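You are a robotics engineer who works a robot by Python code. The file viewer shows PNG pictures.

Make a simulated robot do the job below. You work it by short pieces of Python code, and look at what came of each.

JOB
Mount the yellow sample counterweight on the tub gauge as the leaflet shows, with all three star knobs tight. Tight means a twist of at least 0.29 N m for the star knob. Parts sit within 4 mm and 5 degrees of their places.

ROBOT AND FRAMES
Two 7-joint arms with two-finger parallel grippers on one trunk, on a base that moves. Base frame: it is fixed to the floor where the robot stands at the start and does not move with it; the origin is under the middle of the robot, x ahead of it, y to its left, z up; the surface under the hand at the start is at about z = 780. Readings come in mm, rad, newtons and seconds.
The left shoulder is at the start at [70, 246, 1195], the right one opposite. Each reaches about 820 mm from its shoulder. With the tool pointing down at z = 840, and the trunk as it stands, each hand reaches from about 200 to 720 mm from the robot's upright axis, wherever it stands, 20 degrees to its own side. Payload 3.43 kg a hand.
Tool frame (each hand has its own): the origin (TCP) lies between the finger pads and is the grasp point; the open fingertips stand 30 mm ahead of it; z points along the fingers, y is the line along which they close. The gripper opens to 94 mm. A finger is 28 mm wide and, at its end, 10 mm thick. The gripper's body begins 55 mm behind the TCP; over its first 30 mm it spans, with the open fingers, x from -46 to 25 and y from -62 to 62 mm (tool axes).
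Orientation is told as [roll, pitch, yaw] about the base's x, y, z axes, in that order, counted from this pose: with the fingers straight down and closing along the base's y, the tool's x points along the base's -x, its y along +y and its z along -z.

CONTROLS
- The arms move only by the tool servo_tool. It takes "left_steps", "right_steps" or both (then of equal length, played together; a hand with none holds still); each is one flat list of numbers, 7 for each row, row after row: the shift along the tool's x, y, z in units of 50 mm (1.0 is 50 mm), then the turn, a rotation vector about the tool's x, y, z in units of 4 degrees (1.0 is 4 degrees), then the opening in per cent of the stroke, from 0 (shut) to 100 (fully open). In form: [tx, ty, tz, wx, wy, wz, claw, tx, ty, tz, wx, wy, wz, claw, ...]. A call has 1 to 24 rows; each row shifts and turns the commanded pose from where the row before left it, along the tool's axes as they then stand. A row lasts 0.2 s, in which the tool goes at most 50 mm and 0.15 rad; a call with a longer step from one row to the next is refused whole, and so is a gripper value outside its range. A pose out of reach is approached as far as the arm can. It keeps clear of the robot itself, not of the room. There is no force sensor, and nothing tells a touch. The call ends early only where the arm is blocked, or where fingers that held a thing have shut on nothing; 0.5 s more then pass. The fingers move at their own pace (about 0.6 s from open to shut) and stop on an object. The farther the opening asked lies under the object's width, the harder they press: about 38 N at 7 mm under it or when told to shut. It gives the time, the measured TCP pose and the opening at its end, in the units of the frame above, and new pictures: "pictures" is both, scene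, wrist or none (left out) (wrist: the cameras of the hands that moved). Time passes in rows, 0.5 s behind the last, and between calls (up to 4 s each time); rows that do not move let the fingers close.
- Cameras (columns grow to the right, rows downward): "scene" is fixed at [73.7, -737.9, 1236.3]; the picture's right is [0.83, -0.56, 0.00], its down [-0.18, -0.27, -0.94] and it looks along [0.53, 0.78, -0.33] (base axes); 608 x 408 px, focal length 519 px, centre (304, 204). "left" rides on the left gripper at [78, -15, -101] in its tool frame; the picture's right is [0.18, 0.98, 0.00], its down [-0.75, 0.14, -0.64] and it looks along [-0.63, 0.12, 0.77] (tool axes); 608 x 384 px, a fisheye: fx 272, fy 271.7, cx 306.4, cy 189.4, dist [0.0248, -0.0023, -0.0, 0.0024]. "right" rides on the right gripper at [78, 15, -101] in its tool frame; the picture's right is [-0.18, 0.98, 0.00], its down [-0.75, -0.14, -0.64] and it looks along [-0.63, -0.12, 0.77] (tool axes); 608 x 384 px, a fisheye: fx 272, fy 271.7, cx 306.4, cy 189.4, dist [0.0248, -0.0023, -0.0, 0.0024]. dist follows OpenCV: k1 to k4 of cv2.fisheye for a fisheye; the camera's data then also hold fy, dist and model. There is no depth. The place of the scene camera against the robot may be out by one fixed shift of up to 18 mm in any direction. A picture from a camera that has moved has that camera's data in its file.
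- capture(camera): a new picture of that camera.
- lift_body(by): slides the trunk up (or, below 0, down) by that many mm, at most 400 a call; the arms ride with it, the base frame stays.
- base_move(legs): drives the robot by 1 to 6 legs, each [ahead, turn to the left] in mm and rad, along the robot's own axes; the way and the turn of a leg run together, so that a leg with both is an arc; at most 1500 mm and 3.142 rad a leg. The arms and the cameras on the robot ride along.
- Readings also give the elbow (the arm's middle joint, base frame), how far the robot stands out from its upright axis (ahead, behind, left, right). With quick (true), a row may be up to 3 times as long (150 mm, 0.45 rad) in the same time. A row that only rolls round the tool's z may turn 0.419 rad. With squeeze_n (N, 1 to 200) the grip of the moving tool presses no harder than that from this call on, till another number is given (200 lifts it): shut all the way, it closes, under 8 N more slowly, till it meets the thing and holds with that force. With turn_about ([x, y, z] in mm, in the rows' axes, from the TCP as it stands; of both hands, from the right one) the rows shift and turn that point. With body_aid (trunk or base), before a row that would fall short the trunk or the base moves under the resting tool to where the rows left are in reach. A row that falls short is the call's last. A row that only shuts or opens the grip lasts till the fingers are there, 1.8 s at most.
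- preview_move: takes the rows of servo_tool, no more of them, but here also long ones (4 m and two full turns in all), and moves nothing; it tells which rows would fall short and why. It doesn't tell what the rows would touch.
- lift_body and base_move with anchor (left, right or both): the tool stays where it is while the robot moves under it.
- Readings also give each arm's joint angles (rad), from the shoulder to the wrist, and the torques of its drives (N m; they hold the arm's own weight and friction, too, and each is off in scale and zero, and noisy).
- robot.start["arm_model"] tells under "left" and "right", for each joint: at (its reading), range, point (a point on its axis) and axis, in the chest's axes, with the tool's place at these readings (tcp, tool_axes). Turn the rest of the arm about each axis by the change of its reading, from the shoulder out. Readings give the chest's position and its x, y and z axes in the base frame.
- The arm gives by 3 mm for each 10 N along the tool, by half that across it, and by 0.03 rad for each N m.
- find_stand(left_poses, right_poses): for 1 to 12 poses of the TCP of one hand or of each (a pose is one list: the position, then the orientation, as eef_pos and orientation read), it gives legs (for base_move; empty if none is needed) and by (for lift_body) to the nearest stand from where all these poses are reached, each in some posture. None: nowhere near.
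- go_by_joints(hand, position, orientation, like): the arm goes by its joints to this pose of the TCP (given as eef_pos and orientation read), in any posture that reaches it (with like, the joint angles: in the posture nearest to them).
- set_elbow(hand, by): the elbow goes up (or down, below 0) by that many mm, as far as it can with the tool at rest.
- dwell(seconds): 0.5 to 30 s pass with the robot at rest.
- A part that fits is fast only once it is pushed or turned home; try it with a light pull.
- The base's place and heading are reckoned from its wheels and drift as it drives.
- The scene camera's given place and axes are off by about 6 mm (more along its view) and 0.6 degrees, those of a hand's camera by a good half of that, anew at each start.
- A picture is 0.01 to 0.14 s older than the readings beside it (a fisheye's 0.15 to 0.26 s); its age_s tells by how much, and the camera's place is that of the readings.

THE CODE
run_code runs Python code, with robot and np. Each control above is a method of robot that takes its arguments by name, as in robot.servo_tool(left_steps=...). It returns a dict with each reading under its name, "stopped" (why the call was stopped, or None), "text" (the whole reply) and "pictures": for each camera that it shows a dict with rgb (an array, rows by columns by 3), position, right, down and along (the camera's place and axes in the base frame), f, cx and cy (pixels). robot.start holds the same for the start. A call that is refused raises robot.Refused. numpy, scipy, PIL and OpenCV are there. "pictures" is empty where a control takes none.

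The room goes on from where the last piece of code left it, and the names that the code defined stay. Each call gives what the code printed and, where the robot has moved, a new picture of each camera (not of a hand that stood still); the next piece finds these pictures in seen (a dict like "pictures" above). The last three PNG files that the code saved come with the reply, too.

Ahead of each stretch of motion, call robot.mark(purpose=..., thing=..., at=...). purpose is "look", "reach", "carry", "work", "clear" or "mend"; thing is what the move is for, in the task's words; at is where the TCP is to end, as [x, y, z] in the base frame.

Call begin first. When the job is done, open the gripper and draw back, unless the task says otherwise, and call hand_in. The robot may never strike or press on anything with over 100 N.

Request:
begin()

```text
The code runs in /workdir/runs/start0.
time_s: 0.0
left_eef_pos: [537.4, 265.2, 1141.8]
left_orientation: [0.001, 0.001, 0.0]
left_finger_gap: 94.3
left_joint angles: [2.698, 0.124, 0.059, 1.552, 0.236, -1.363, 0.449]
left_joint torques: [14.74, -1.8, 1.44, -7.04, 0.21, 0.11, 0.08]
left_elbow: [220.1, 282.8, 1441.6]
right_eef_pos: [409.8, -111.1, 1137.7]
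right_orientation: [0.0, -0.001, -0.001]
right_finger_gap: 93.9
right_joint angles: [2.423, 0.648, 1.066, 2.002, 1.696, 1.665, -2.522]
right_joint torques: [11.92, -0.09, 6.4, -4.14, -0.09, -0.17, 0.04]
right_elbow: [244.2, -400.3, 1369.0]
trunk travel left (down, up): [-775.0, 65.0]
robot x, y, heading: [-5.1, 0.9, 0.003]
stands out: [593.0, 272.0, 333.0, 474.0]
chest position: [-0.3, -0.5, 1194.7]
chest axes: [[1.0, 0.0, -0.0001], [0.0, 1.0, 0.0], [0.0001, 0.0, 1.0]]
at 0 s; pictures: scene, right, left
```

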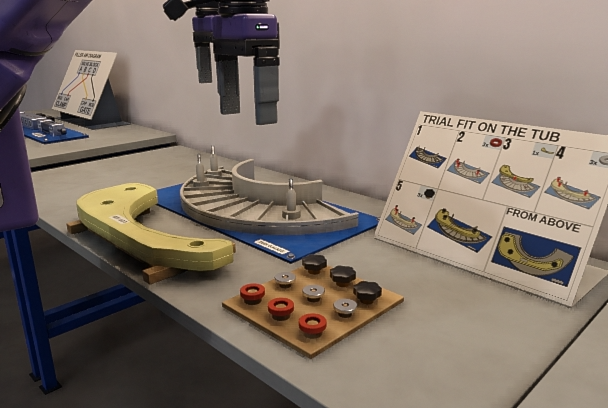

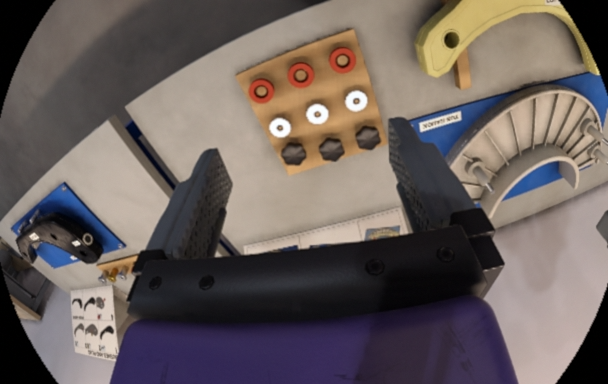

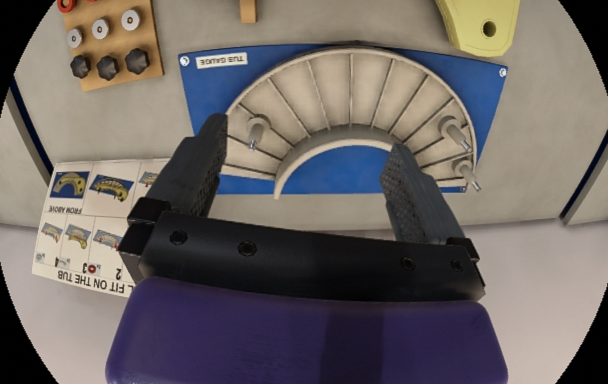

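```python
from PIL import Image
import cv2
print(robot.start.keys())
P=robot.start['pictures']
for k,v in P.items():
    print(k,{a:(b if a!='rgb' else b.shape) for a,b in v.items()})
def crop(img,box,s,name):
    im=Image.fromarray(np.asarray(img).astype(np.uint8)).crop(box)
    im=im.resize((int(im.width*s),int(im.height*s)),Image.LANCZOS); im.save(name)
crop(P['scene']['rgb'],(370,100,608,310),5,'a.png')
crop(P['scene']['rgb'],(50,130,400,370),4,'b.png')
print(robot.start['arm_model'])
```

```text
dict_keys(['stopped', 'text', 'time_s', 'left_eef_pos', 'left_orientation', 'left_finger_gap', 'left_joint angles', 'left_joint torques', 'left_elbow', 'right_eef_pos', 'right_orientation', 'right_finger_gap', 'right_joint angles', 'right_joint torques', 'right_elbow', 'trunk travel left (down, up)', 'robot x, y, heading', 'stands out', 'chest position', 'chest axes', 'pictures', 'arm_model'])
scene {'position': array([  73.7, -737.9, 1236.3]), 'right': array([ 0.8251, -0.565 ,  0.    ]), 'down': array([-0.185 , -0.2702, -0.9449]), 'along': array([ 0.5339,  0.7796, -0.3275]), 'f': 519.3, 'cx': 304.0, 'cy': 204.0, 'age_s': 0.085, 'rgb': (408, 608, 3)}
right {'position': array([ 331.2,  -96. , 1238.5]), 'right': array([1.849e-01, 9.828e-01, 6.000e-04]), 'down': array([ 0.7527, -0.142 ,  0.6428]), 'along': array([ 0.6318, -0.1183, -0.766 ]), 'f': 272.0, 'cx': 306.4, 'cy': 189.4, 'fy': 271.7, 'dist': array([ 0.0248, -0.0023, -0.    ,  0.0024]), 'model': 'fisheye', 'age_s': 0.185, 'rgb': (384, 608, 3)}
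left {'position': array([ 458.6,  251. , 1241.7]), 'right': array([-1.844e-01,  9.829e-01,  8.000e-04]), 'down': array([0.7541, 0.141 , 0.6415]), 'along': array([ 0.6304,  0.1188, -0.7671]), 'f': 272.0, 'cx': 306.4, 'cy': 189.4, 'fy': 271.7, 'dist': array([ 0.0248, -0.0023, -0.    ,  0.0024]), 'model': 'fisheye', 'age_s': 0.193, 'rgb': (384, 608, 3)}
{'left': {'at': [2.69793, 0.12305, 0.06004, 1.55247, 0.23562, -1.3624, 0.44803], 'range': [[-1.15192, 2.96706], [-0.40143, 2.56563], [-2.56563, 2.56563], [0.03491, 2.51327], [-2.86234, 2.86234], [-2.86234, 2.86234], [-3.00197, 3.00197]], 'point': [[69.8, 177.1, 0.1], [69.8, 246.3, 0.1], [106.8, 256.9, 77.9], [220.0, 280.1, 247.1], [329.8, 277.6, 230.6], [537.3, 264.6, 138.4], [537.3, 264.6, 83.4]], 'axis': [[0.0, -1.0, 0.0], [-0.9033, 0.0, 0.4291], [-0.4259, -0.1228, -0.8964], [0.0016, 0.9906, -0.1365], [-0.9125, 0.0573, 0.4051], [-0.3751, -0.7805, 0.5002], [-0.0002, 0.0001, 1.0]], 'slides': [False, False, False, False, False, False, False], 'tcp': [537.3, 264.5, -51.6], 'tool_axes': [[-1.0, -0.0001, -0.0002], [-0.0001, 1.0, -0.0002], [0.0002, -0.0001, -1.0]]}, 'right': {'at': [2.42234, 0.64734, 1.06622, 2.00224, 1.69594, 1.66504, -2.52165], 'range': [[-1.15192, 2.96706], [-0.40143, 2.56563], [-2.56563, 2.56563], [0.03491, 2.51327], [-2.86234, 2.86234], [-2.86234, 2.86234], [-3.00197, 3.00197]], 'point': [[69.8, -177.1, 0.1], [69.8, -246.3, 0.1], [115.5, -298.7, 52.2], [243.1, -400.2, 176.2], [311.7, -312.9, 174.1], [408.7, -111.3, 133.3], [408.7, -111.3, 78.3]], 'axis': [[0.0, -1.0, 0.0], [0.7523, 0.0, -0.6588], [0.5255, -0.6031, 0.6001], [-0.4666, 0.3856, 0.796], [0.4265, 0.8865, -0.1794], [-0.5028, 0.7049, -0.5003], [0.0004, 0.0, -1.0]], 'slides': [False, False, False, False, False, False, False], 'tcp': [408.8, -111.3, -56.7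], 'tool_axes': [[-1.0, 0.0001, -0.0004], [0.0001, 1.0, 0.0], [0.0004, 0.0, -1.0]]}}
at 0 s; pictures: a.png, b.png
```

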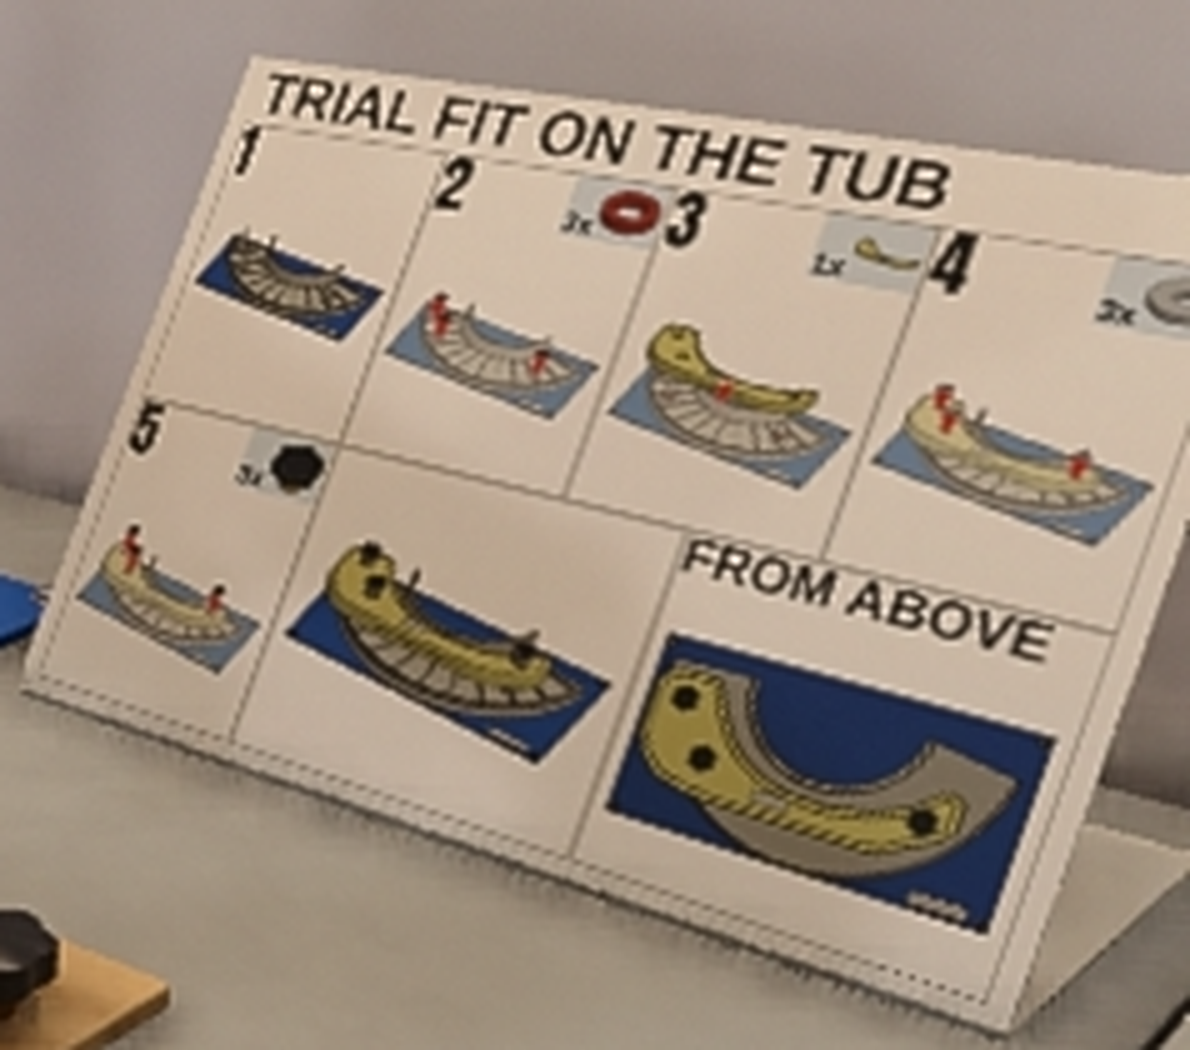

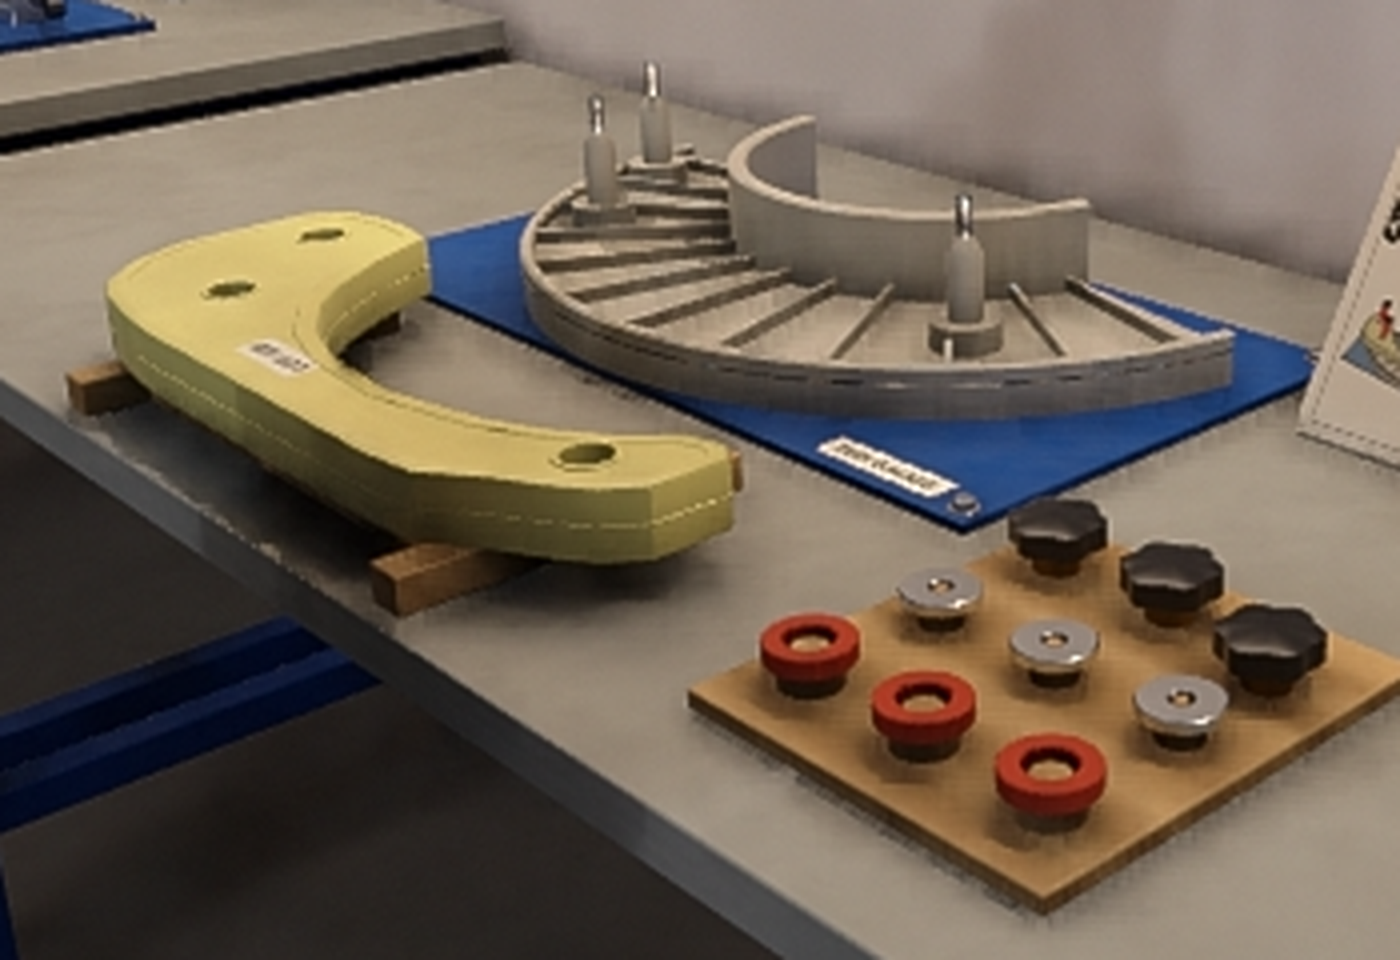

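```python
crop(P['right']['rgb'],(220,0,608,230),4,'a.png')
crop(P['left']['rgb'],(170,0,540,230),4,'b.png')
crop(P['left']['rgb'],(20,0,240,310),4,'c.png')
print(robot.start['text'])
```

```text
time_s: 0.0
left_eef_pos: [537.4, 265.2, 1141.8]
left_orientation: [0.001, 0.001, 0.0]
left_finger_gap: 94.3
left_joint angles: [2.698, 0.124, 0.059, 1.552, 0.236, -1.363, 0.449]
left_joint torques: [14.74, -1.8, 1.44, -7.04, 0.21, 0.11, 0.08]
left_elbow: [220.1, 282.8, 1441.6]
right_eef_pos: [409.8, -111.1, 1137.7]
right_orientation: [0.0, -0.001, -0.001]
right_finger_gap: 93.9
right_joint angles: [2.423, 0.648, 1.066, 2.002, 1.696, 1.665, -2.522]
right_joint torques: [11.92, -0.09, 6.4, -4.14, -0.09, -0.17, 0.04]
right_elbow: [244.2, -400.3, 1369.0]
trunk travel left (down, up): [-775.0, 65.0]
robot x, y, heading: [-5.1, 0.9, 0.003]
stands out: [593.0, 272.0, 333.0, 474.0]
chest position: [-0.3, -0.5, 1194.7]
chest axes: [[1.0, 0.0, -0.0001], [0.0, 1.0, 0.0], [0.0001, 0.0, 1.0]]
at 0 s; pictures: a.png, b.png, c.png
```

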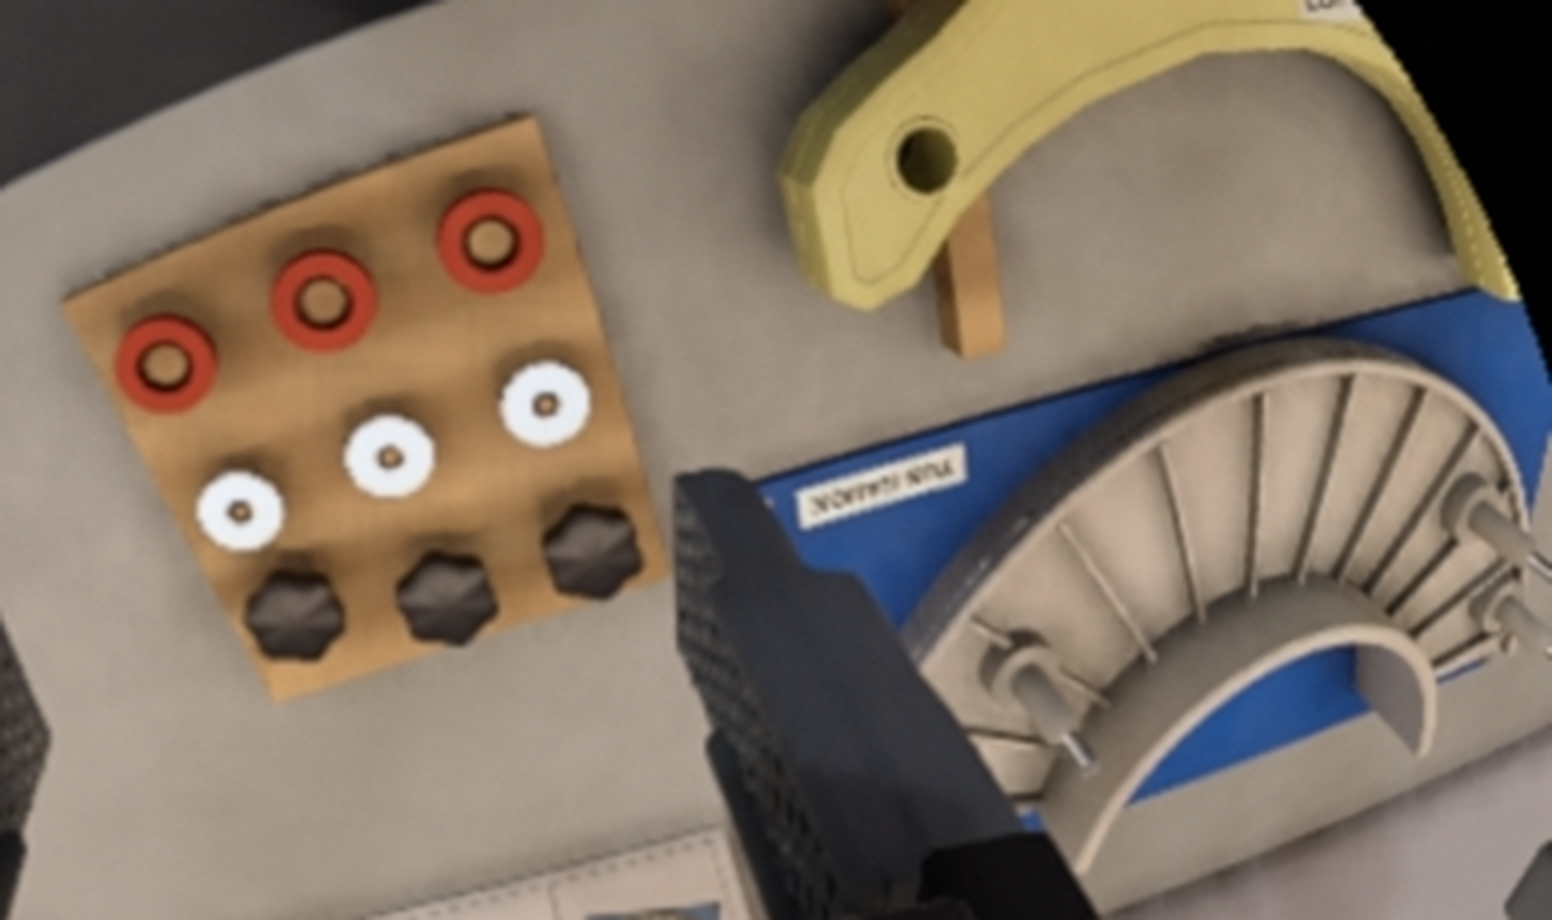

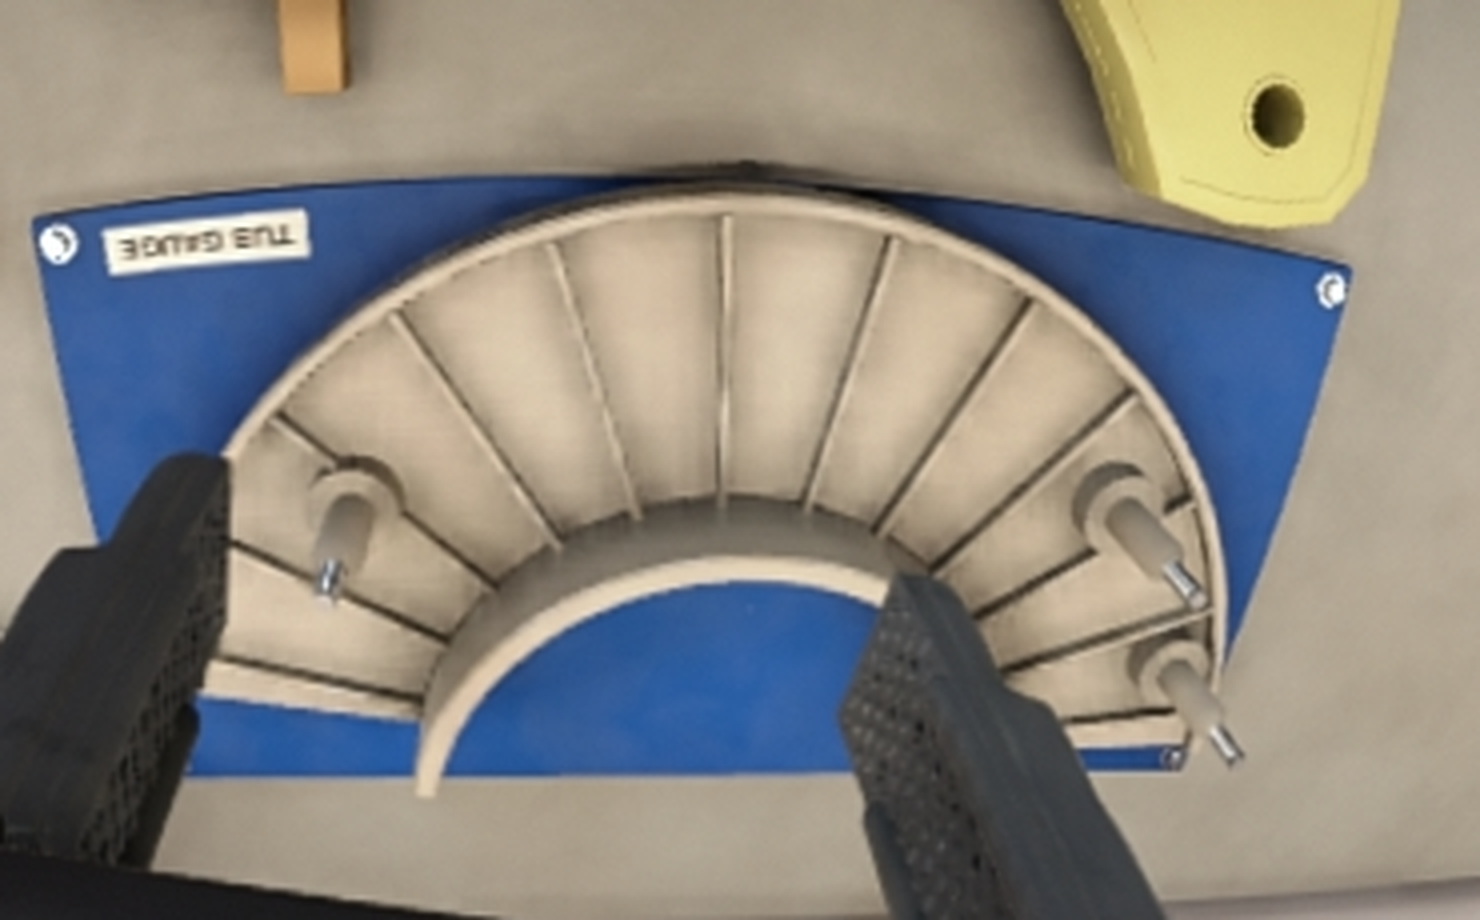

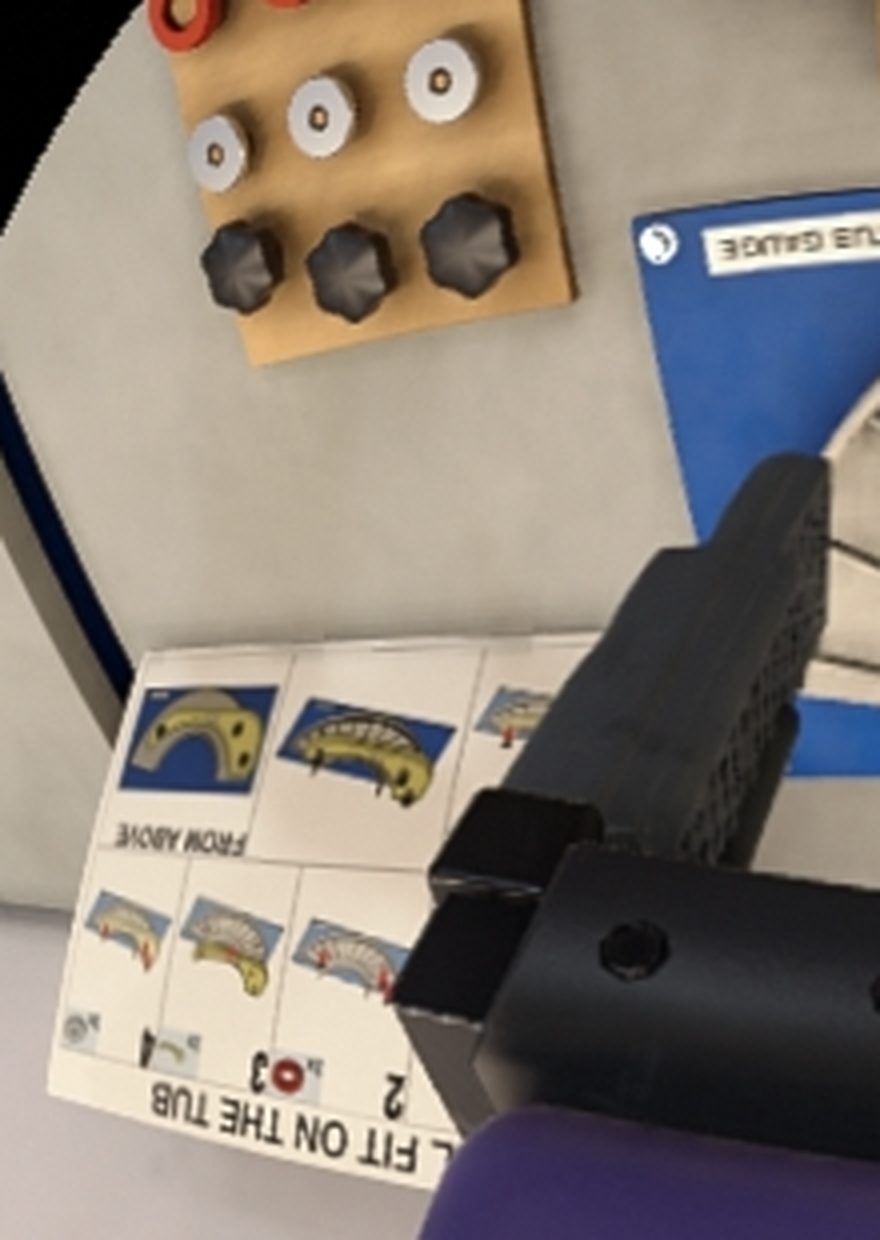

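```python
from scipy.spatial.transform import Rotation as Rot
from scipy.optimize import least_squares
np.set_printoptions(precision=2,suppress=True,linewidth=150)
def camR(c): return np.array([c['right'],c['down'],c['along']],float)
def proj(c,X):
    X=np.atleast_2d(np.array(X,float)); q=(X-c['position'])@camR(c).T
    if c.get('model')=='fisheye':
        r=np.hypot(q[:,0],q[:,1]); th=np.arctan2(r,q[:,2]); k=c['dist']
        td=th*(1+k[0]*th**2+k[1]*th**4+k[2]*th**6+k[3]*th**8)
        s=td/np.maximum(r,1e-9)
        return np.c_[c['cx']+c['f']*s*q[:,0],c['cy']+c['fy']*s*q[:,1]]
    return np.c_[c['cx']+c['f']*q[:,0]/q[:,2],c['cy']+c['f']*q[:,1]/q[:,2]]
def ray(c,uv):
    uv=np.atleast_2d(np.array(uv,float))
    x=(uv[:,0]-c['cx'])/c['f']; y=(uv[:,1]-c['cy'])/c.get('fy',c['f'])
    if c.get('model')=='fisheye':
        td=np.hypot(x,y); th=td.copy(); k=c['dist']
        for _ in range(20):
            th=td/(1+k[0]*th**2+k[1]*th**4+k[2]*th**6+k[3]*th**8)
        s=np.sin(th)/np.maximum(td,1e-9); d=np.c_[x*s,y*s,np.cos(th)]
    else: d=np.c_[x,y,np.ones_like(x)]
    d=d@camR(c); return d/np.linalg.norm(d,axis=1)[:,None]
def onz(c,uv,z):
    d=ray(c,uv); t=(z-c['position'][2])/d[:,2]; return c['position']+d*t[:,None]
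def tri(obs):
    A=np.zeros((3,3));b=np.zeros(3)
    for c,uv in obs:
        d=ray(c,uv)[0];M=np.eye(3)-np.outer(d,d);A+=M;b+=M@c['position']
    X=np.linalg.solve(A,b)
    r=least_squares(lambda X:np.concatenate([proj(c,X)[0]-uv for c,uv in obs]),X)
    return r.x,r.fun
S0,R0,L0=P['scene'],P['right'],P['left']
s=lambda x,y:(S0,np.array([50+x/4,130+y/4]))
r=lambda x,y:(R0,np.array([220+x/4,y/4]))
l=lambda x,y:(L0,np.array([170+x/4,y/4]))
l2=lambda x,y:(L0,np.array([20+x/4,y/4]))
pts={
'studA':[s(963,196),r(1089,768),l(327,597)],
'studB':[s(597,97),l(1194,599)],
'studC':[s(651,63),l(1235,759)],
'red1':[s(810,638),r(490,241)],
'red2':[s(924,695),r(324,301)],
'red3':[s(1051,762),r(165,364),l2(183,10)],
'w1':[s(940,586),r(546,404),l2(440,81)],
'w2':[s(1054,639),r(390,457),l2(319,117)],
'w3':[s(1181,698),r(240,511),l2(215,154)],
'k1':[s(1057,513),r(592,551),l2(466,247)],
'k2':[s(1172,561),r(446,599),l2(347,274)],
'k3':[s(1270,626),r(294,615),l2(238,268)],
'holeA':[s(586,454),r(927,159)],
'holeC':[s(321,233),l(1278,116)],
'plate1':[s(962,527),l(34,217)],
'wall':[s(1087,203),r(1083,869),l(426,797)],
'tray1':[s(689,695),r(535,115)],
'tray2':[s(1044,899),r(62,300)],
'tray3':[r(277,702),l2(254,366)],
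}
for k,o in pts.items():
    X,f=tri(o);print(k,X,f)
```

```text
studA [682.02 207.56 899.91] [-1.04  2.78  2.32 -0.88 -1.78  2.05]
studB [606.3  542.67 906.22] [-1.32  0.22 -0.58  0.61]
studC [678.79 615.5  905.98] [-1.48  0.42 -0.67  0.77]
red1 [434.49 -59.78 822.31] [-0.29  0.08 -0.06  0.28]
red2 [ 447.93 -126.32  822.77] [-0.51  0.18 -0.1   0.54]
red3 [ 464.55 -189.    814.99] [-0.46  2.49  3.79  0.57 -4.39  0.02]
w1 [511.1  -38.92 810.42] [-0.25  2.54  3.14  0.14 -2.79  0.49]
w2 [ 524.   -107.45  811.42] [-0.36  2.37  3.12 -0.05 -3.24  0.77]
w3 [ 536.95 -175.97  812.51] [-0.46  2.14  3.01  0.02 -3.49  0.81]
k1 [583.19 -24.51 818.8 ] [-0.93  3.6   3.64  1.2  -3.15  0.59]
k2 [596.4  -93.26 819.55] [-1.07  3.27  3.31  1.02 -3.4   0.9 ]
k3 [ 592.26 -163.17  820.31] [-1.3   3.04  3.03  1.25 -3.6   0.94]
holeA [409.34 104.76 852.18] [-0.02  0.   -0.01  0.01]
holeC [415.95 527.86 848.67] [ 0.41  0.11  0.23 -0.19]
plate1 [576.61  49.58 789.99] [-1.63  0.77 -0.66  1.43]
wall [805.16 257.75 864.96] [-1.23  1.7   0.65  0.36 -0.77  1.12]
tray1 [391.43 -32.94 797.01] [-0.16  0.02 -0.04  0.16]
tray2 [ 430.12 -233.75  798.91] [-0.4   0.15 -0.06  0.51]
tray3 [ 661.56 -194.23  780.03] [ 0.18 -1.33 -0.57  1.22]
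at 0 s; pictures: none, as the robot has not moved
```

```python
def ortho(c,z,xr,yr,s=1.5,grid=50):
    # up = +x, left = +y
    xs=np.arange(xr[1],xr[0],-1/s); ys=np.arange(yr[1],yr[0],-1/s)
    Y,X=np.meshgrid(ys,xs)
    uv=proj(c,np.c_[X.ravel(),Y.ravel(),np.full(X.size,z)])-0.5
    im=cv2.remap(np.asarray(c['rgb']).astype(np.uint8),uv[:,0].reshape(X.shape).astype(np.float32),uv[:,1].reshape(X.shape).astype(np.float32),cv2.INTER_CUBIC)
    if grid:
        ov=im.copy()
        for x in range(int(np.ceil(xr[0]/grid)*grid),int(xr[1]),grid):
            v=int(round((xr[1]-x)*s)); cv2.line(ov,(0,v),(im.shape[1],v),(0,255,255),1); cv2.putText(ov,str(x),(2,v-2),0,0.45,(255,255,0),1);cv2.putText(im,str(x),(2,v-2),0,0.45,(255,255,0),1)
        for y in range(int(np.ceil(yr[0]/grid)*grid),int(yr[1]),grid):
            u=int(round((yr[1]-y)*s)); cv2.line(ov,(u,0),(u,im.shape[0]),(0,255,255),1); cv2.putText(ov,str(y),(u+2,12),0,0.45,(255,255,0),1);cv2.putText(im,str(y),(u+2,12),0,0.45,(255,255,0),1)
        im=cv2.addWeighted(im,0.7,ov,0.3,0)
    return im
Image.fromarray(ortho(S0,780,(100,1000),(-500,1000),0.9,100)).save('a.png')
Image.fromarray(ortho(S0,849,(150,550),(0,650),2,50)).save('b.png')
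Image.fromarray(ortho(R0,780,(100,1000),(-500,1000),0.9,100)).save('c.png')
for p in [[682,207,900],[606,543,900],[679,615,900],[434,-60,820],[462,-193,820],[592,-163,820]]:
    print(p,robot.find_stand(left_poses=[p+[0,0,0]])['text'],'|',robot.find_stand(right_poses=[p+[0,0,0]])['text'])
print(robot.find_stand(left_poses=[p+[0,0,0] for p in [[682,207,900],[606,543,900],[679,615,900],[434,-60,830],[462,-193,830],[592,-163,830]]])['text'])
```

```text
[682, 207, 900] legs: [[150.0, 0.0]]
by: 0.0 | legs: [[0.0, 0.588], [270.4, 0.0], [0.0, -0.588]]
by: 0.0
[606, 543, 900] legs: [[150.0, 0.0]]
by: 0.0 | legs: [[0.0, 1.107], [503.1, 0.0], [0.0, -1.107]]
by: 0.0
[679, 615, 900] legs: [[0.0, 0.321], [237.2, 0.0], [0.0, -0.321]]
by: 0.0 | legs: [[0.0, 1.211], [640.8, 0.0], [0.0, -1.211]]
by: 0.0
[434, -60, 820] legs: [[0.0, -1.571], [75.0, 0.0], [0.0, 1.571]]
by: 0.0 | legs: []
by: 0.0
[462, -193, 820] legs: [[0.0, -1.107], [167.7, 0.0], [0.0, 1.107]]
by: 0.0 | legs: []
by: 0.0
[592, -163, 820] legs: [[0.0, -0.785], [212.1, 0.0], [0.0, 0.785]]
by: 0.0 | legs: [[75.0, 0.0]]
by: 0.0
legs: [[225.0, 0.0], [0.0, -0.262]]
by: 0.0
at 0 s; pictures: scene, a.png, b.png, c.png
```

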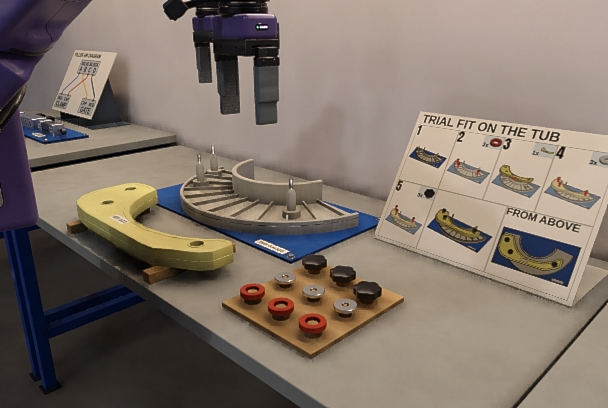

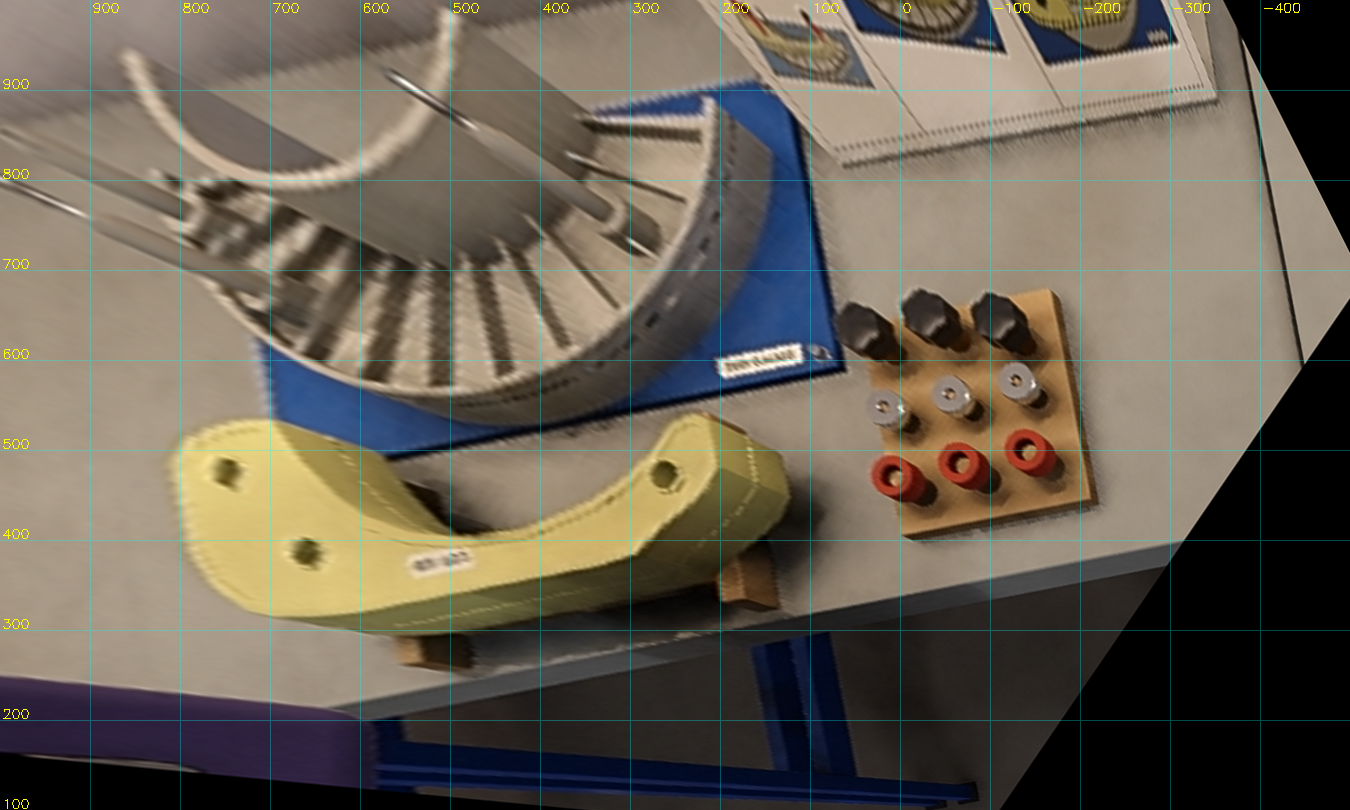

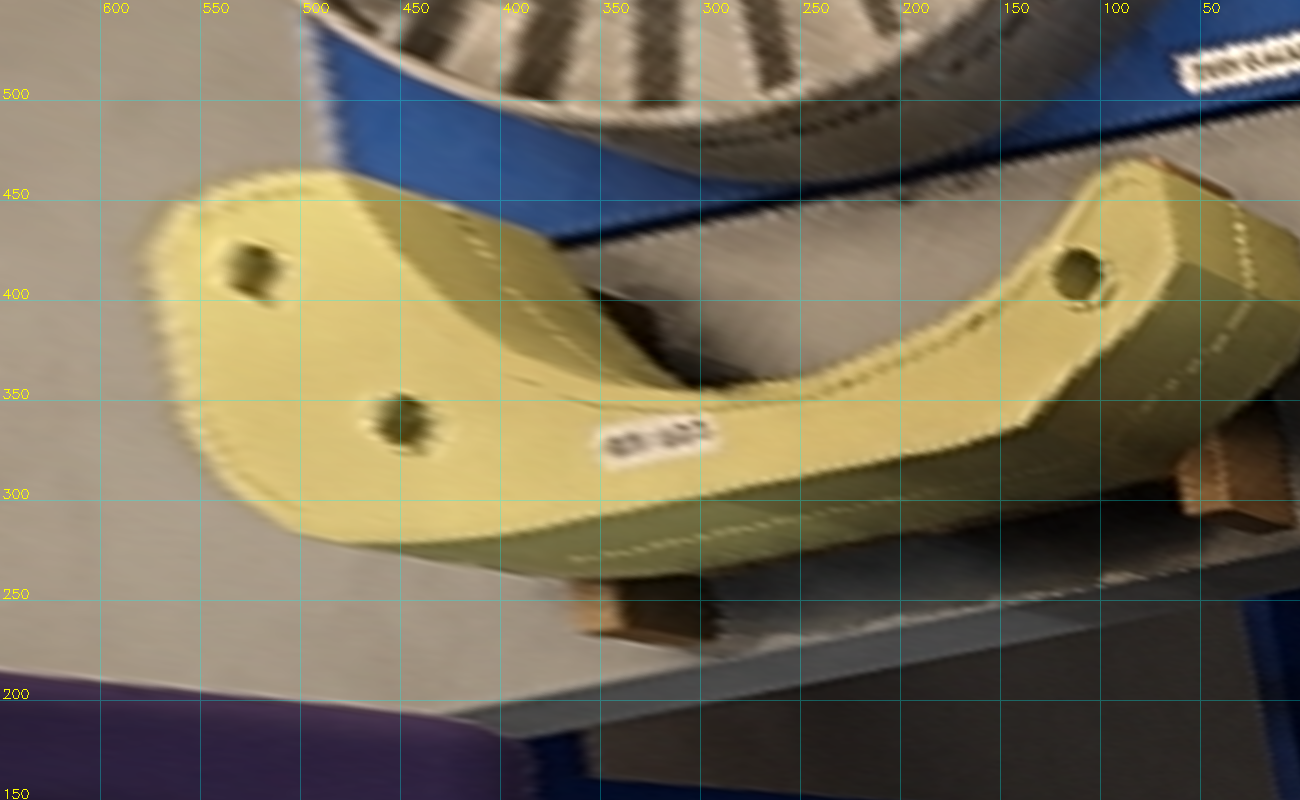

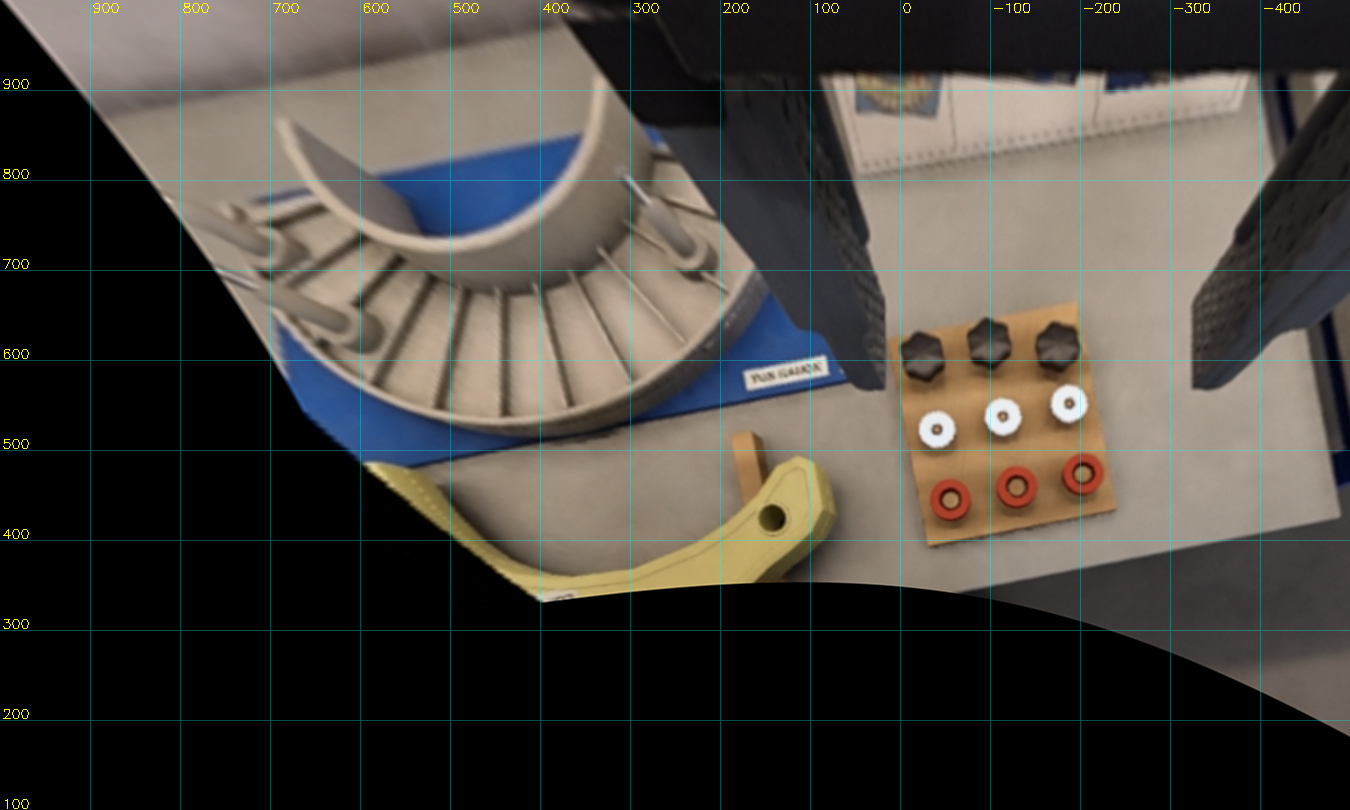

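```python
AM=robot.start['arm_model']
def fk(h,q):
    m=AM[h];R=np.eye(3);t=np.zeros(3);pts=[];axs=[]
    for i in range(7):
        a=np.array(m['axis'][i]);a/=np.linalg.norm(a);p=np.array(m['point'][i])
        pts.append(R@p+t);axs.append(R@a)
        Ri=Rot.from_rotvec(a*(q[i]-m['at'][i])).as_matrix()
        t=R@(p-Ri@p)+t;R=R@Ri
    return R@np.array(m['tcp'])+t,R@np.array(m['tool_axes']).T,np.array(pts),np.array(axs)
D0=np.diag([-1.,1,-1])
def oriR(o): return Rot.from_euler('xyz',o).as_matrix()@D0
def Rori(R): return Rot.from_matrix(R@D0).as_euler('xyz')
q=np.array(AM['left']['at'])
for e in [0.035,0.3,0.5,0.8,1,1.5,2,2.3,2.51]:
    q[3]=e;p,R,pp,ax=fk('left',q);print(e,np.linalg.norm(pp[5]-pp[1]))
def ikm(h,p,R,q0=None):
    rg=np.array(AM[h]['range']);q0=np.array(AM[h]['at']) if q0 is None else q0
    def f(q):
        pp,RR,_,_=fk(h,q)
        mar=np.minimum(q-rg[:,0],rg[:,1]-q)
        return np.r_[(pp-p),300*Rot.from_matrix(RR@R.T).as_rotvec(),2*np.maximum(0,0.5-mar),0.1*(q-q0)]
    r=least_squares(f,q0,bounds=(rg[:,0],rg[:,1]),max_nfev=80)
    return r.x,np.linalg.norm(r.fun[:6]),np.minimum(r.x-rg[:,0],rg[:,1]-r.x).min()
T={'A':[682,207,930],'B':[606,543,930],'C':[679,615,930],'Cl':[679,615,860],'r1':[434,-60,835],'r3':[462,-193,835],'r3h':[462,-193,930],'w3':[537,-176,835],'k3':[592,-163,835],'cw':[325,340,835],'cwh':[325,340,950]}
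for b in [(150,0,-0.35,1195),(130,20,-0.45,1195),(150,0,-0.5,1195),(100,50,-0.5,1195)]:
    print(b)
    Rb=Rot.from_euler('z',b[2]).as_matrix()
    for k,p in T.items():
        q,e,m=ikm('left',Rb.T@(np.array(p)-[b[0],b[1],b[3]]),Rb.T@oriR([0,0,0 if k[:2]!='cw' else 1.75]))
        print('  ',k,q,round(e,1),round(m,2))
```

```text
0.035 624.9224045504566
0.3 625.883294020505
0.5 619.3742489479924
0.8 598.1069679790385
1 576.4698087920158
1.5 497.9853030069985
2 388.95588386448946
2.3 311.80687300742034
2.51 253.8637309199328
(150, 0, -0.35, 1195)
   A [ 2.51  0.25 -0.26  2.    0.05 -0.55  0.21] 0.0 0.45
   B [ 2.47  0.61 -1.05  1.69  0.72 -0.81 -0.97] 0.0 0.49
   C [ 2.47  0.96 -0.82  1.11  0.31 -1.08 -0.54] 0.0 0.5
   Cl [ 2.41  1.21 -0.52  1.01 -0.1  -1.02 -0.38] 0.0 0.55
   r1 [ 1.94  0.09  0.74  2.18 -1.48 -0.84  2.56] 0.0 0.33
   r3 [ 1.55  0.02  1.11  1.67 -1.28 -1.31  2.39] 0.0 0.42
   r3h [ 1.92 -0.    1.08  1.79 -0.95 -1.22  2.31] 0.0 0.4
   w3 [ 1.69  0.06  0.95  1.58 -1.13 -1.13  2.1 ] 0.0 0.46
   k3 [ 1.78  0.04  0.81  1.48 -0.95 -1.01  1.85] 0.0 0.44
   cw [ 2.97  1.03 -1.54  2.51 -0.54  0.45  0.82] 33.1 0.0
   cwh [ 2.95  0.51 -1.66  2.51  0.81 -0.45 -0.14] 91.5 0.0
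(130, 20, -0.45, 1195)
   A [ 2.52  0.27 -0.35  2.    0.12 -0.55  0.17] 0.0 0.44
   B [ 2.47  0.64 -1.15  1.7   0.83 -0.83 -1.03] 0.0 0.49
   C [ 2.47  0.96 -0.99  1.13  0.5  -1.08 -0.63] 0.0 0.5
   Cl [ 2.47  1.19 -0.75  1.03  0.12 -0.98 -0.49] 0.0 0.5
   r1 [ 2.01  0.09  0.66  2.17 -1.45 -0.73  2.53] 0.0 0.35
   r3 [ 1.68  0.03  0.98  1.65 -1.18 -1.14  2.33] 0.0 0.43
   r3h [ 2.    0.03  0.98  1.77 -0.88 -1.13  2.24] 0.0 0.43
   w3 [ 1.8   0.05  0.8   1.57 -0.99 -0.98  2.01] 0.0 0.45
   k3 [ 1.86  0.03  0.67  1.47 -0.8  -0.9   1.75] 0.0 0.43
   cw [ 2.97  1.05 -1.6   2.51 -0.64  0.5   0.96] 35.4 0.0
   cwh [ 2.97  0.53 -1.75  2.51  0.88 -0.47 -0.18] 94.6 0.0
(150, 0, -0.5, 1195)
   A [ 2.5   0.14 -0.55  2.11  0.64 -0.53 -0.35] 0.0 0.4
   B [ 2.47  0.71 -1.29  1.69  0.96 -0.88 -1.17] 0.0 0.5
   C [ 2.47  1.   -1.17  1.12  0.7  -1.11 -0.78] 0.0 0.5
   Cl [ 2.47  1.2  -0.97  1.01  0.4  -0.99 -0.69] 0.0 0.5
   r1 [ 2.05  0.09  0.61  2.29  1.18  0.68 -0.75] 0.0 0.22
   r3 [ 1.74  0.09  0.92  1.81 -1.25 -1.07  2.44] 0.0 0.49
   r3h [ 2.14  0.04  0.89  1.93 -0.86 -0.97  2.27] 0.0 0.44
   w3 [ 1.95  0.02  0.65  1.75 -0.98 -0.78  2.04] 0.0 0.43
   k3 [ 1.98  0.03  0.53  1.66 -0.78 -0.72  1.76] 0.0 0.43
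   cw [ 2.68  1.08 -1.56  2.51 -1.07  0.72  1.27] 19.4 0.0
   cwh [ 2.97  0.59 -2.01  2.51  1.13 -0.58 -0.55] 73.4 0.0
(100, 50, -0.5, 1195)
   A [ 2.48  0.29 -0.33  1.91  0.13 -0.6   0.24] 0.0 0.48
   B [ 2.47  0.63 -1.13  1.7   0.81 -0.82 -0.96] 0.0 0.49
   C [ 2.47  0.96 -0.98  1.14  0.5  -1.08 -0.58] 0.0 0.5
   Cl [ 2.47  1.19 -0.75  1.04  0.12 -0.98 -0.44] 0.0 0.5
   r1 [ 2.1  -0.02  0.56  2.07 -1.23 -0.55  2.31] 0.0 0.38
   r3 [ 1.64  0.05  1.    1.52 -1.13 -1.18  2.24] 0.0 0.46
   r3h [ 2.    0.02  0.92  1.65 -0.79 -1.13  2.13] 0.0 0.42
   w3 [ 1.76  0.06  0.8   1.42 -0.91 -1.03  1.92] 0.0 0.46
   k3 [ 1.8   0.04  0.66  1.31 -0.71 -0.97  1.67] 0.0 0.44
   cw [ 2.34  0.96 -1.    2.51  2.66 -0.64 -1.41] 43.7 0.0
   cwh [ 2.94  0.52 -1.59  2.51  0.77 -0.43  0.1 ] 106.1 0.0
at 0 s; pictures: none, as the robot has not moved
```

```python
last=robot.start
def pose(h,rd=None):
    rd=last if rd is None else rd
    return np.array(rd[h+'_eef_pos'],float),oriR(rd[h+'_orientation'])
def rows_from(p,R,wps):
    out=[]
    for pn,Rn,g in wps:
        out+=list(R.T@(np.array(pn)-p)/50)+list(np.degrees(Rot.from_matrix(R.T@Rn).as_rotvec())/4)+[float(g)]
        p,R=np.array(pn,float),Rn
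    return [float(x) for x in out]
def Ry(y): return oriR([0,0,y])
for b in [(160,-32,-0.4),(170,0,-0.4),(190,-33,-0.35)]:
    Rb=Rot.from_euler('z',b[2]).as_matrix()
    seq=[([434,-60,930],-0.5),([434,-60,835],-0.5),([450,-50,960],-0.5),([600,250,960],0),([679,615,960],0.5),([679,615,860],0.5),([679,615,960],0.5),([600,250,960],0),([462,-193,930],-0.5),([462,-193,835],-0.5),([592,-163,835],-0.5),([682,207,960],0),([682,207,860],0)]
    wps=[(Rb.T@(np.array(p)-[b[0],b[1],0]),Rb.T@Ry(y),60) for p,y in seq]
    print(b,robot.preview_move(left_steps=rows_from(*pose('left'),wps))['text'])
```

```text
(160, -32, -0.4) left hand would fall short: row 4, 5, 6, 7, 8, 9 (row 4: joint 4 at its end (1 is at the shoulder); short by 325.0 mm and 0.489 rad; another posture of the arm reaches the last pose; with body_aid the robot looks for a place from which the rows are in reach)
(170, 0, -0.4) left hand would fall short: row 4, 5, 6, 7, 8, 9 (row 4: joint 4 at its end (1 is at the shoulder); short by 284.0 mm and 0.419 rad; another posture of the arm reaches the last pose; with body_aid the robot looks for a place from which the rows are in reach)
(190, -33, -0.35) left hand would fall short: row 4, 5, 6, 7, 8, 9 (row 4: joint 4 at its end (1 is at the shoulder); short by 333.0 mm and 0.506 rad; another posture of the arm reaches the last pose; with body_aid the robot looks for a place from which the rows are in reach)
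at 0 s; pictures: scene
```

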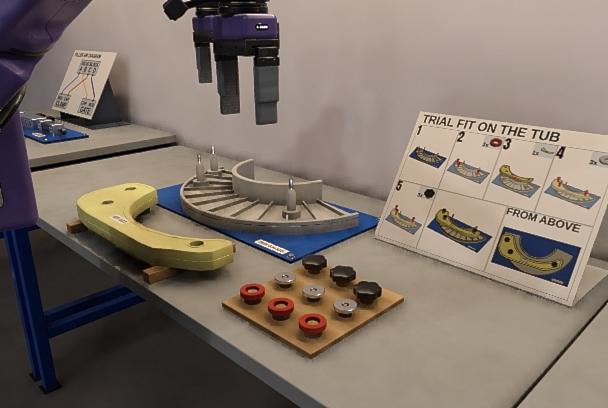

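```python
for b in [(135,-18,-0.27),(139,3,-0.35),(150,0,-0.25),(160,-16,-0.2)]:
    Rb=Rot.from_euler('z',b[2]).as_matrix()
    seq=[([434,-60,930],-0.5),([434,-60,835],-0.5),([470,-50,900],-0.5),([620,100,960],-0.3),([680,350,960],0),([679,615,960],0.5),([679,615,860],0.5),([679,615,960],0.5),([680,350,960],0),([620,50,960],0),([462,-193,900],-0.5),([462,-193,835],-0.5),([592,-163,835],-0.5),([682,207,960],0),([682,207,860],0)]
    wps=[(Rb.T@(np.array(p)-[b[0],b[1],0]),Rb.T@Ry(y),60) for p,y in seq]
    rr=robot.preview_move(left_steps=rows_from(*pose('left'),wps))
    print(b,rr['text'],rr.keys())
```

```text
(135, -18, -0.27) left hand would fall short: row 11, 12, 13 (row 11: the arm would meet the other arm; short by 82.0 mm and 0.14 rad; another posture of the arm reaches the last pose; with body_aid the robot looks for a place from which the rows are in reach) dict_keys(['stopped', 'text', 'left hand would fall short', 'pictures'])
(139, 3, -0.35) left hand would fall short: row 11, 12, 13 (row 11: the arm would meet the robot's body; short by 73.0 mm and 0.122 rad; another posture of the arm reaches the last pose; with body_aid the robot looks for a place from which the rows are in reach) dict_keys(['stopped', 'text', 'left hand would fall short', 'pictures'])
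(150, 0, -0.25) left hand would fall short: row 11, 12, 13, 14 (row 11: the arm would meet the other arm; short by 109.0 mm and 0.192 rad; another posture of the arm reaches the last pose; with body_aid the robot looks for a place from which the rows are in reach) dict_keys(['stopped', 'text', 'left hand would fall short', 'pictures'])
(160, -16, -0.2) left hand would fall short: row 11, 12, 13, 14 (row 11: the arm would meet the other arm; short by 109.0 mm and 0.192 rad; another posture of the arm reaches the last pose; with body_aid the robot looks for a place from which the rows are in reach) dict_keys(['stopped', 'text', 'left hand would fall short', 'pictures'])
at 0 s; pictures: scene
```

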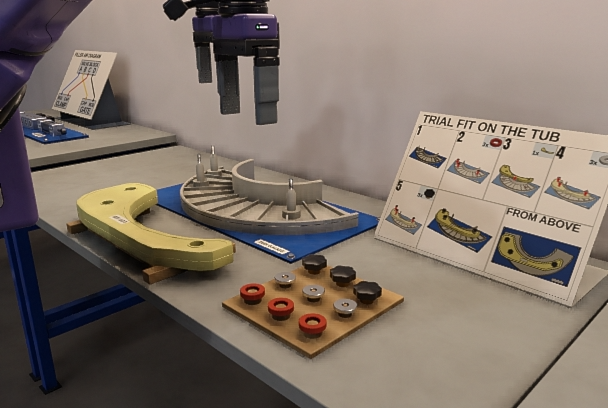

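```python
for b in [(139,3,-0.35),(130,20,-0.45),(130,30,-0.55),(110,40,-0.6),(160,0,-0.45),(100,60,-0.7)]:
    Rb=Rot.from_euler('z',b[2]).as_matrix()
    seq=[([560,60,1000],-0.5),([434,-60,930],-0.5),([434,-60,835],-0.5),([470,-50,900],-0.5),([620,100,960],-0.3),([680,350,960],0),([606,543,960],0.5),([679,615,960],0.5),([679,615,860],0.5),([679,615,960],0.5),([680,350,960],0),([620,50,960],0),([462,-193,900],-0.5),([462,-193,835],-0.5),([537,-176,835],-0.5),([592,-163,835],-0.5),([592,-163,900],-0.5),([682,207,960],0),([682,207,860],0)]
    wps=[(Rb.T@(np.array(p)-[b[0],b[1],0]),Rb.T@Ry(y),60) for p,y in seq]
    rw=[([400,-330,1138],Ry(0),100)]*len(seq)
    rr=robot.preview_move(left_steps=rows_from(*pose('left'),wps),right_steps=rows_from(*pose('right'),rw))
    sh=Rb@[70,246,0]+[b[0],b[1],0]
    print(b,sh,np.hypot(679-sh[0],615-sh[1]),rr['text'])
```

```text
(139, 3, -0.35) [289.11 210.08   0.  ] 562.1147002503668 right hand would fall short: row 1, 2, 3, 4, 5, 6, 7, 8, 9, 10, 11, 12, 13, 14, 15, 16, 17, 18, 19 (row 1: joint 1, 7 at its end (1 is at the shoulder); short by 32.0 mm and 0.0 rad; another posture of the arm reaches the last pose; with body_aid the robot looks for a place from which the rows are in reach)
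(130, 20, -0.45) [300.03 211.06   0.  ] 553.878785903739 right hand would fall short: row 1, 2, 3, 4, 5, 6, 7, 8, 9, 10, 11, 12, 13, 14, 15, 16, 17, 18, 19 (row 1: joint 1, 7 at its end (1 is at the shoulder); short by 32.0 mm and 0.0 rad; another posture of the arm reaches the last pose; with body_aid the robot looks for a place from which the rows are in reach)
(130, 30, -0.55) [318.26 203.13   0.  ] 547.5120449019893 right hand would fall short: row 1, 2, 3, 4, 5, 6, 7, 8, 9, 10, 11, 12, 13, 14, 15, 16, 17, 18, 19 (row 1: joint 1, 7 at its end (1 is at the shoulder); short by 32.0 mm and 0.0 rad; another posture of the arm reaches the last pose; with body_aid the robot looks for a place from which the rows are in reach)
(110, 40, -0.6) [306.68 203.51   0.  ] 554.9337865229095 right hand would fall short: row 1, 2, 3, 4, 5, 6, 7, 8, 9, 10, 11, 12, 13, 14, 15, 16, 17, 18, 19 (row 1: joint 1, 7 at its end (1 is at the shoulder); short by 32.0 mm and 0.0 rad; another posture of the arm reaches the last pose; with body_aid the robot looks for a place from which the rows are in reach)
(160, 0, -0.45) [330.03 191.06   0.  ] 549.091233399263 right hand would fall short: row 1, 2, 3, 4, 5, 6, 7, 8, 9, 10, 11, 12, 13, 14, 15, 16, 17, 18, 19 (row 1: joint 1, 7 at its end (1 is at the shoulder); short by 23.0 mm and 0.035 rad; another posture of the arm reaches the last pose; with body_aid the robot looks for a place from which the rows are in reach)
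(100, 60, -0.7) [312.02 203.06   0.  ] 551.7017263061255 right hand would fall short: row 1, 2, 3, 4, 5, 6, 7, 8, 9, 10, 11, 12, 13, 14, 15, 16, 17, 18, 19 (row 1: joint 1, 7 at its end (1 is at the shoulder); short by 32.0 mm and 0.0 rad; another posture of the arm reaches the last pose; with body_aid the robot looks for a place from which the rows are in reach)
at 0 s; pictures: scene
```

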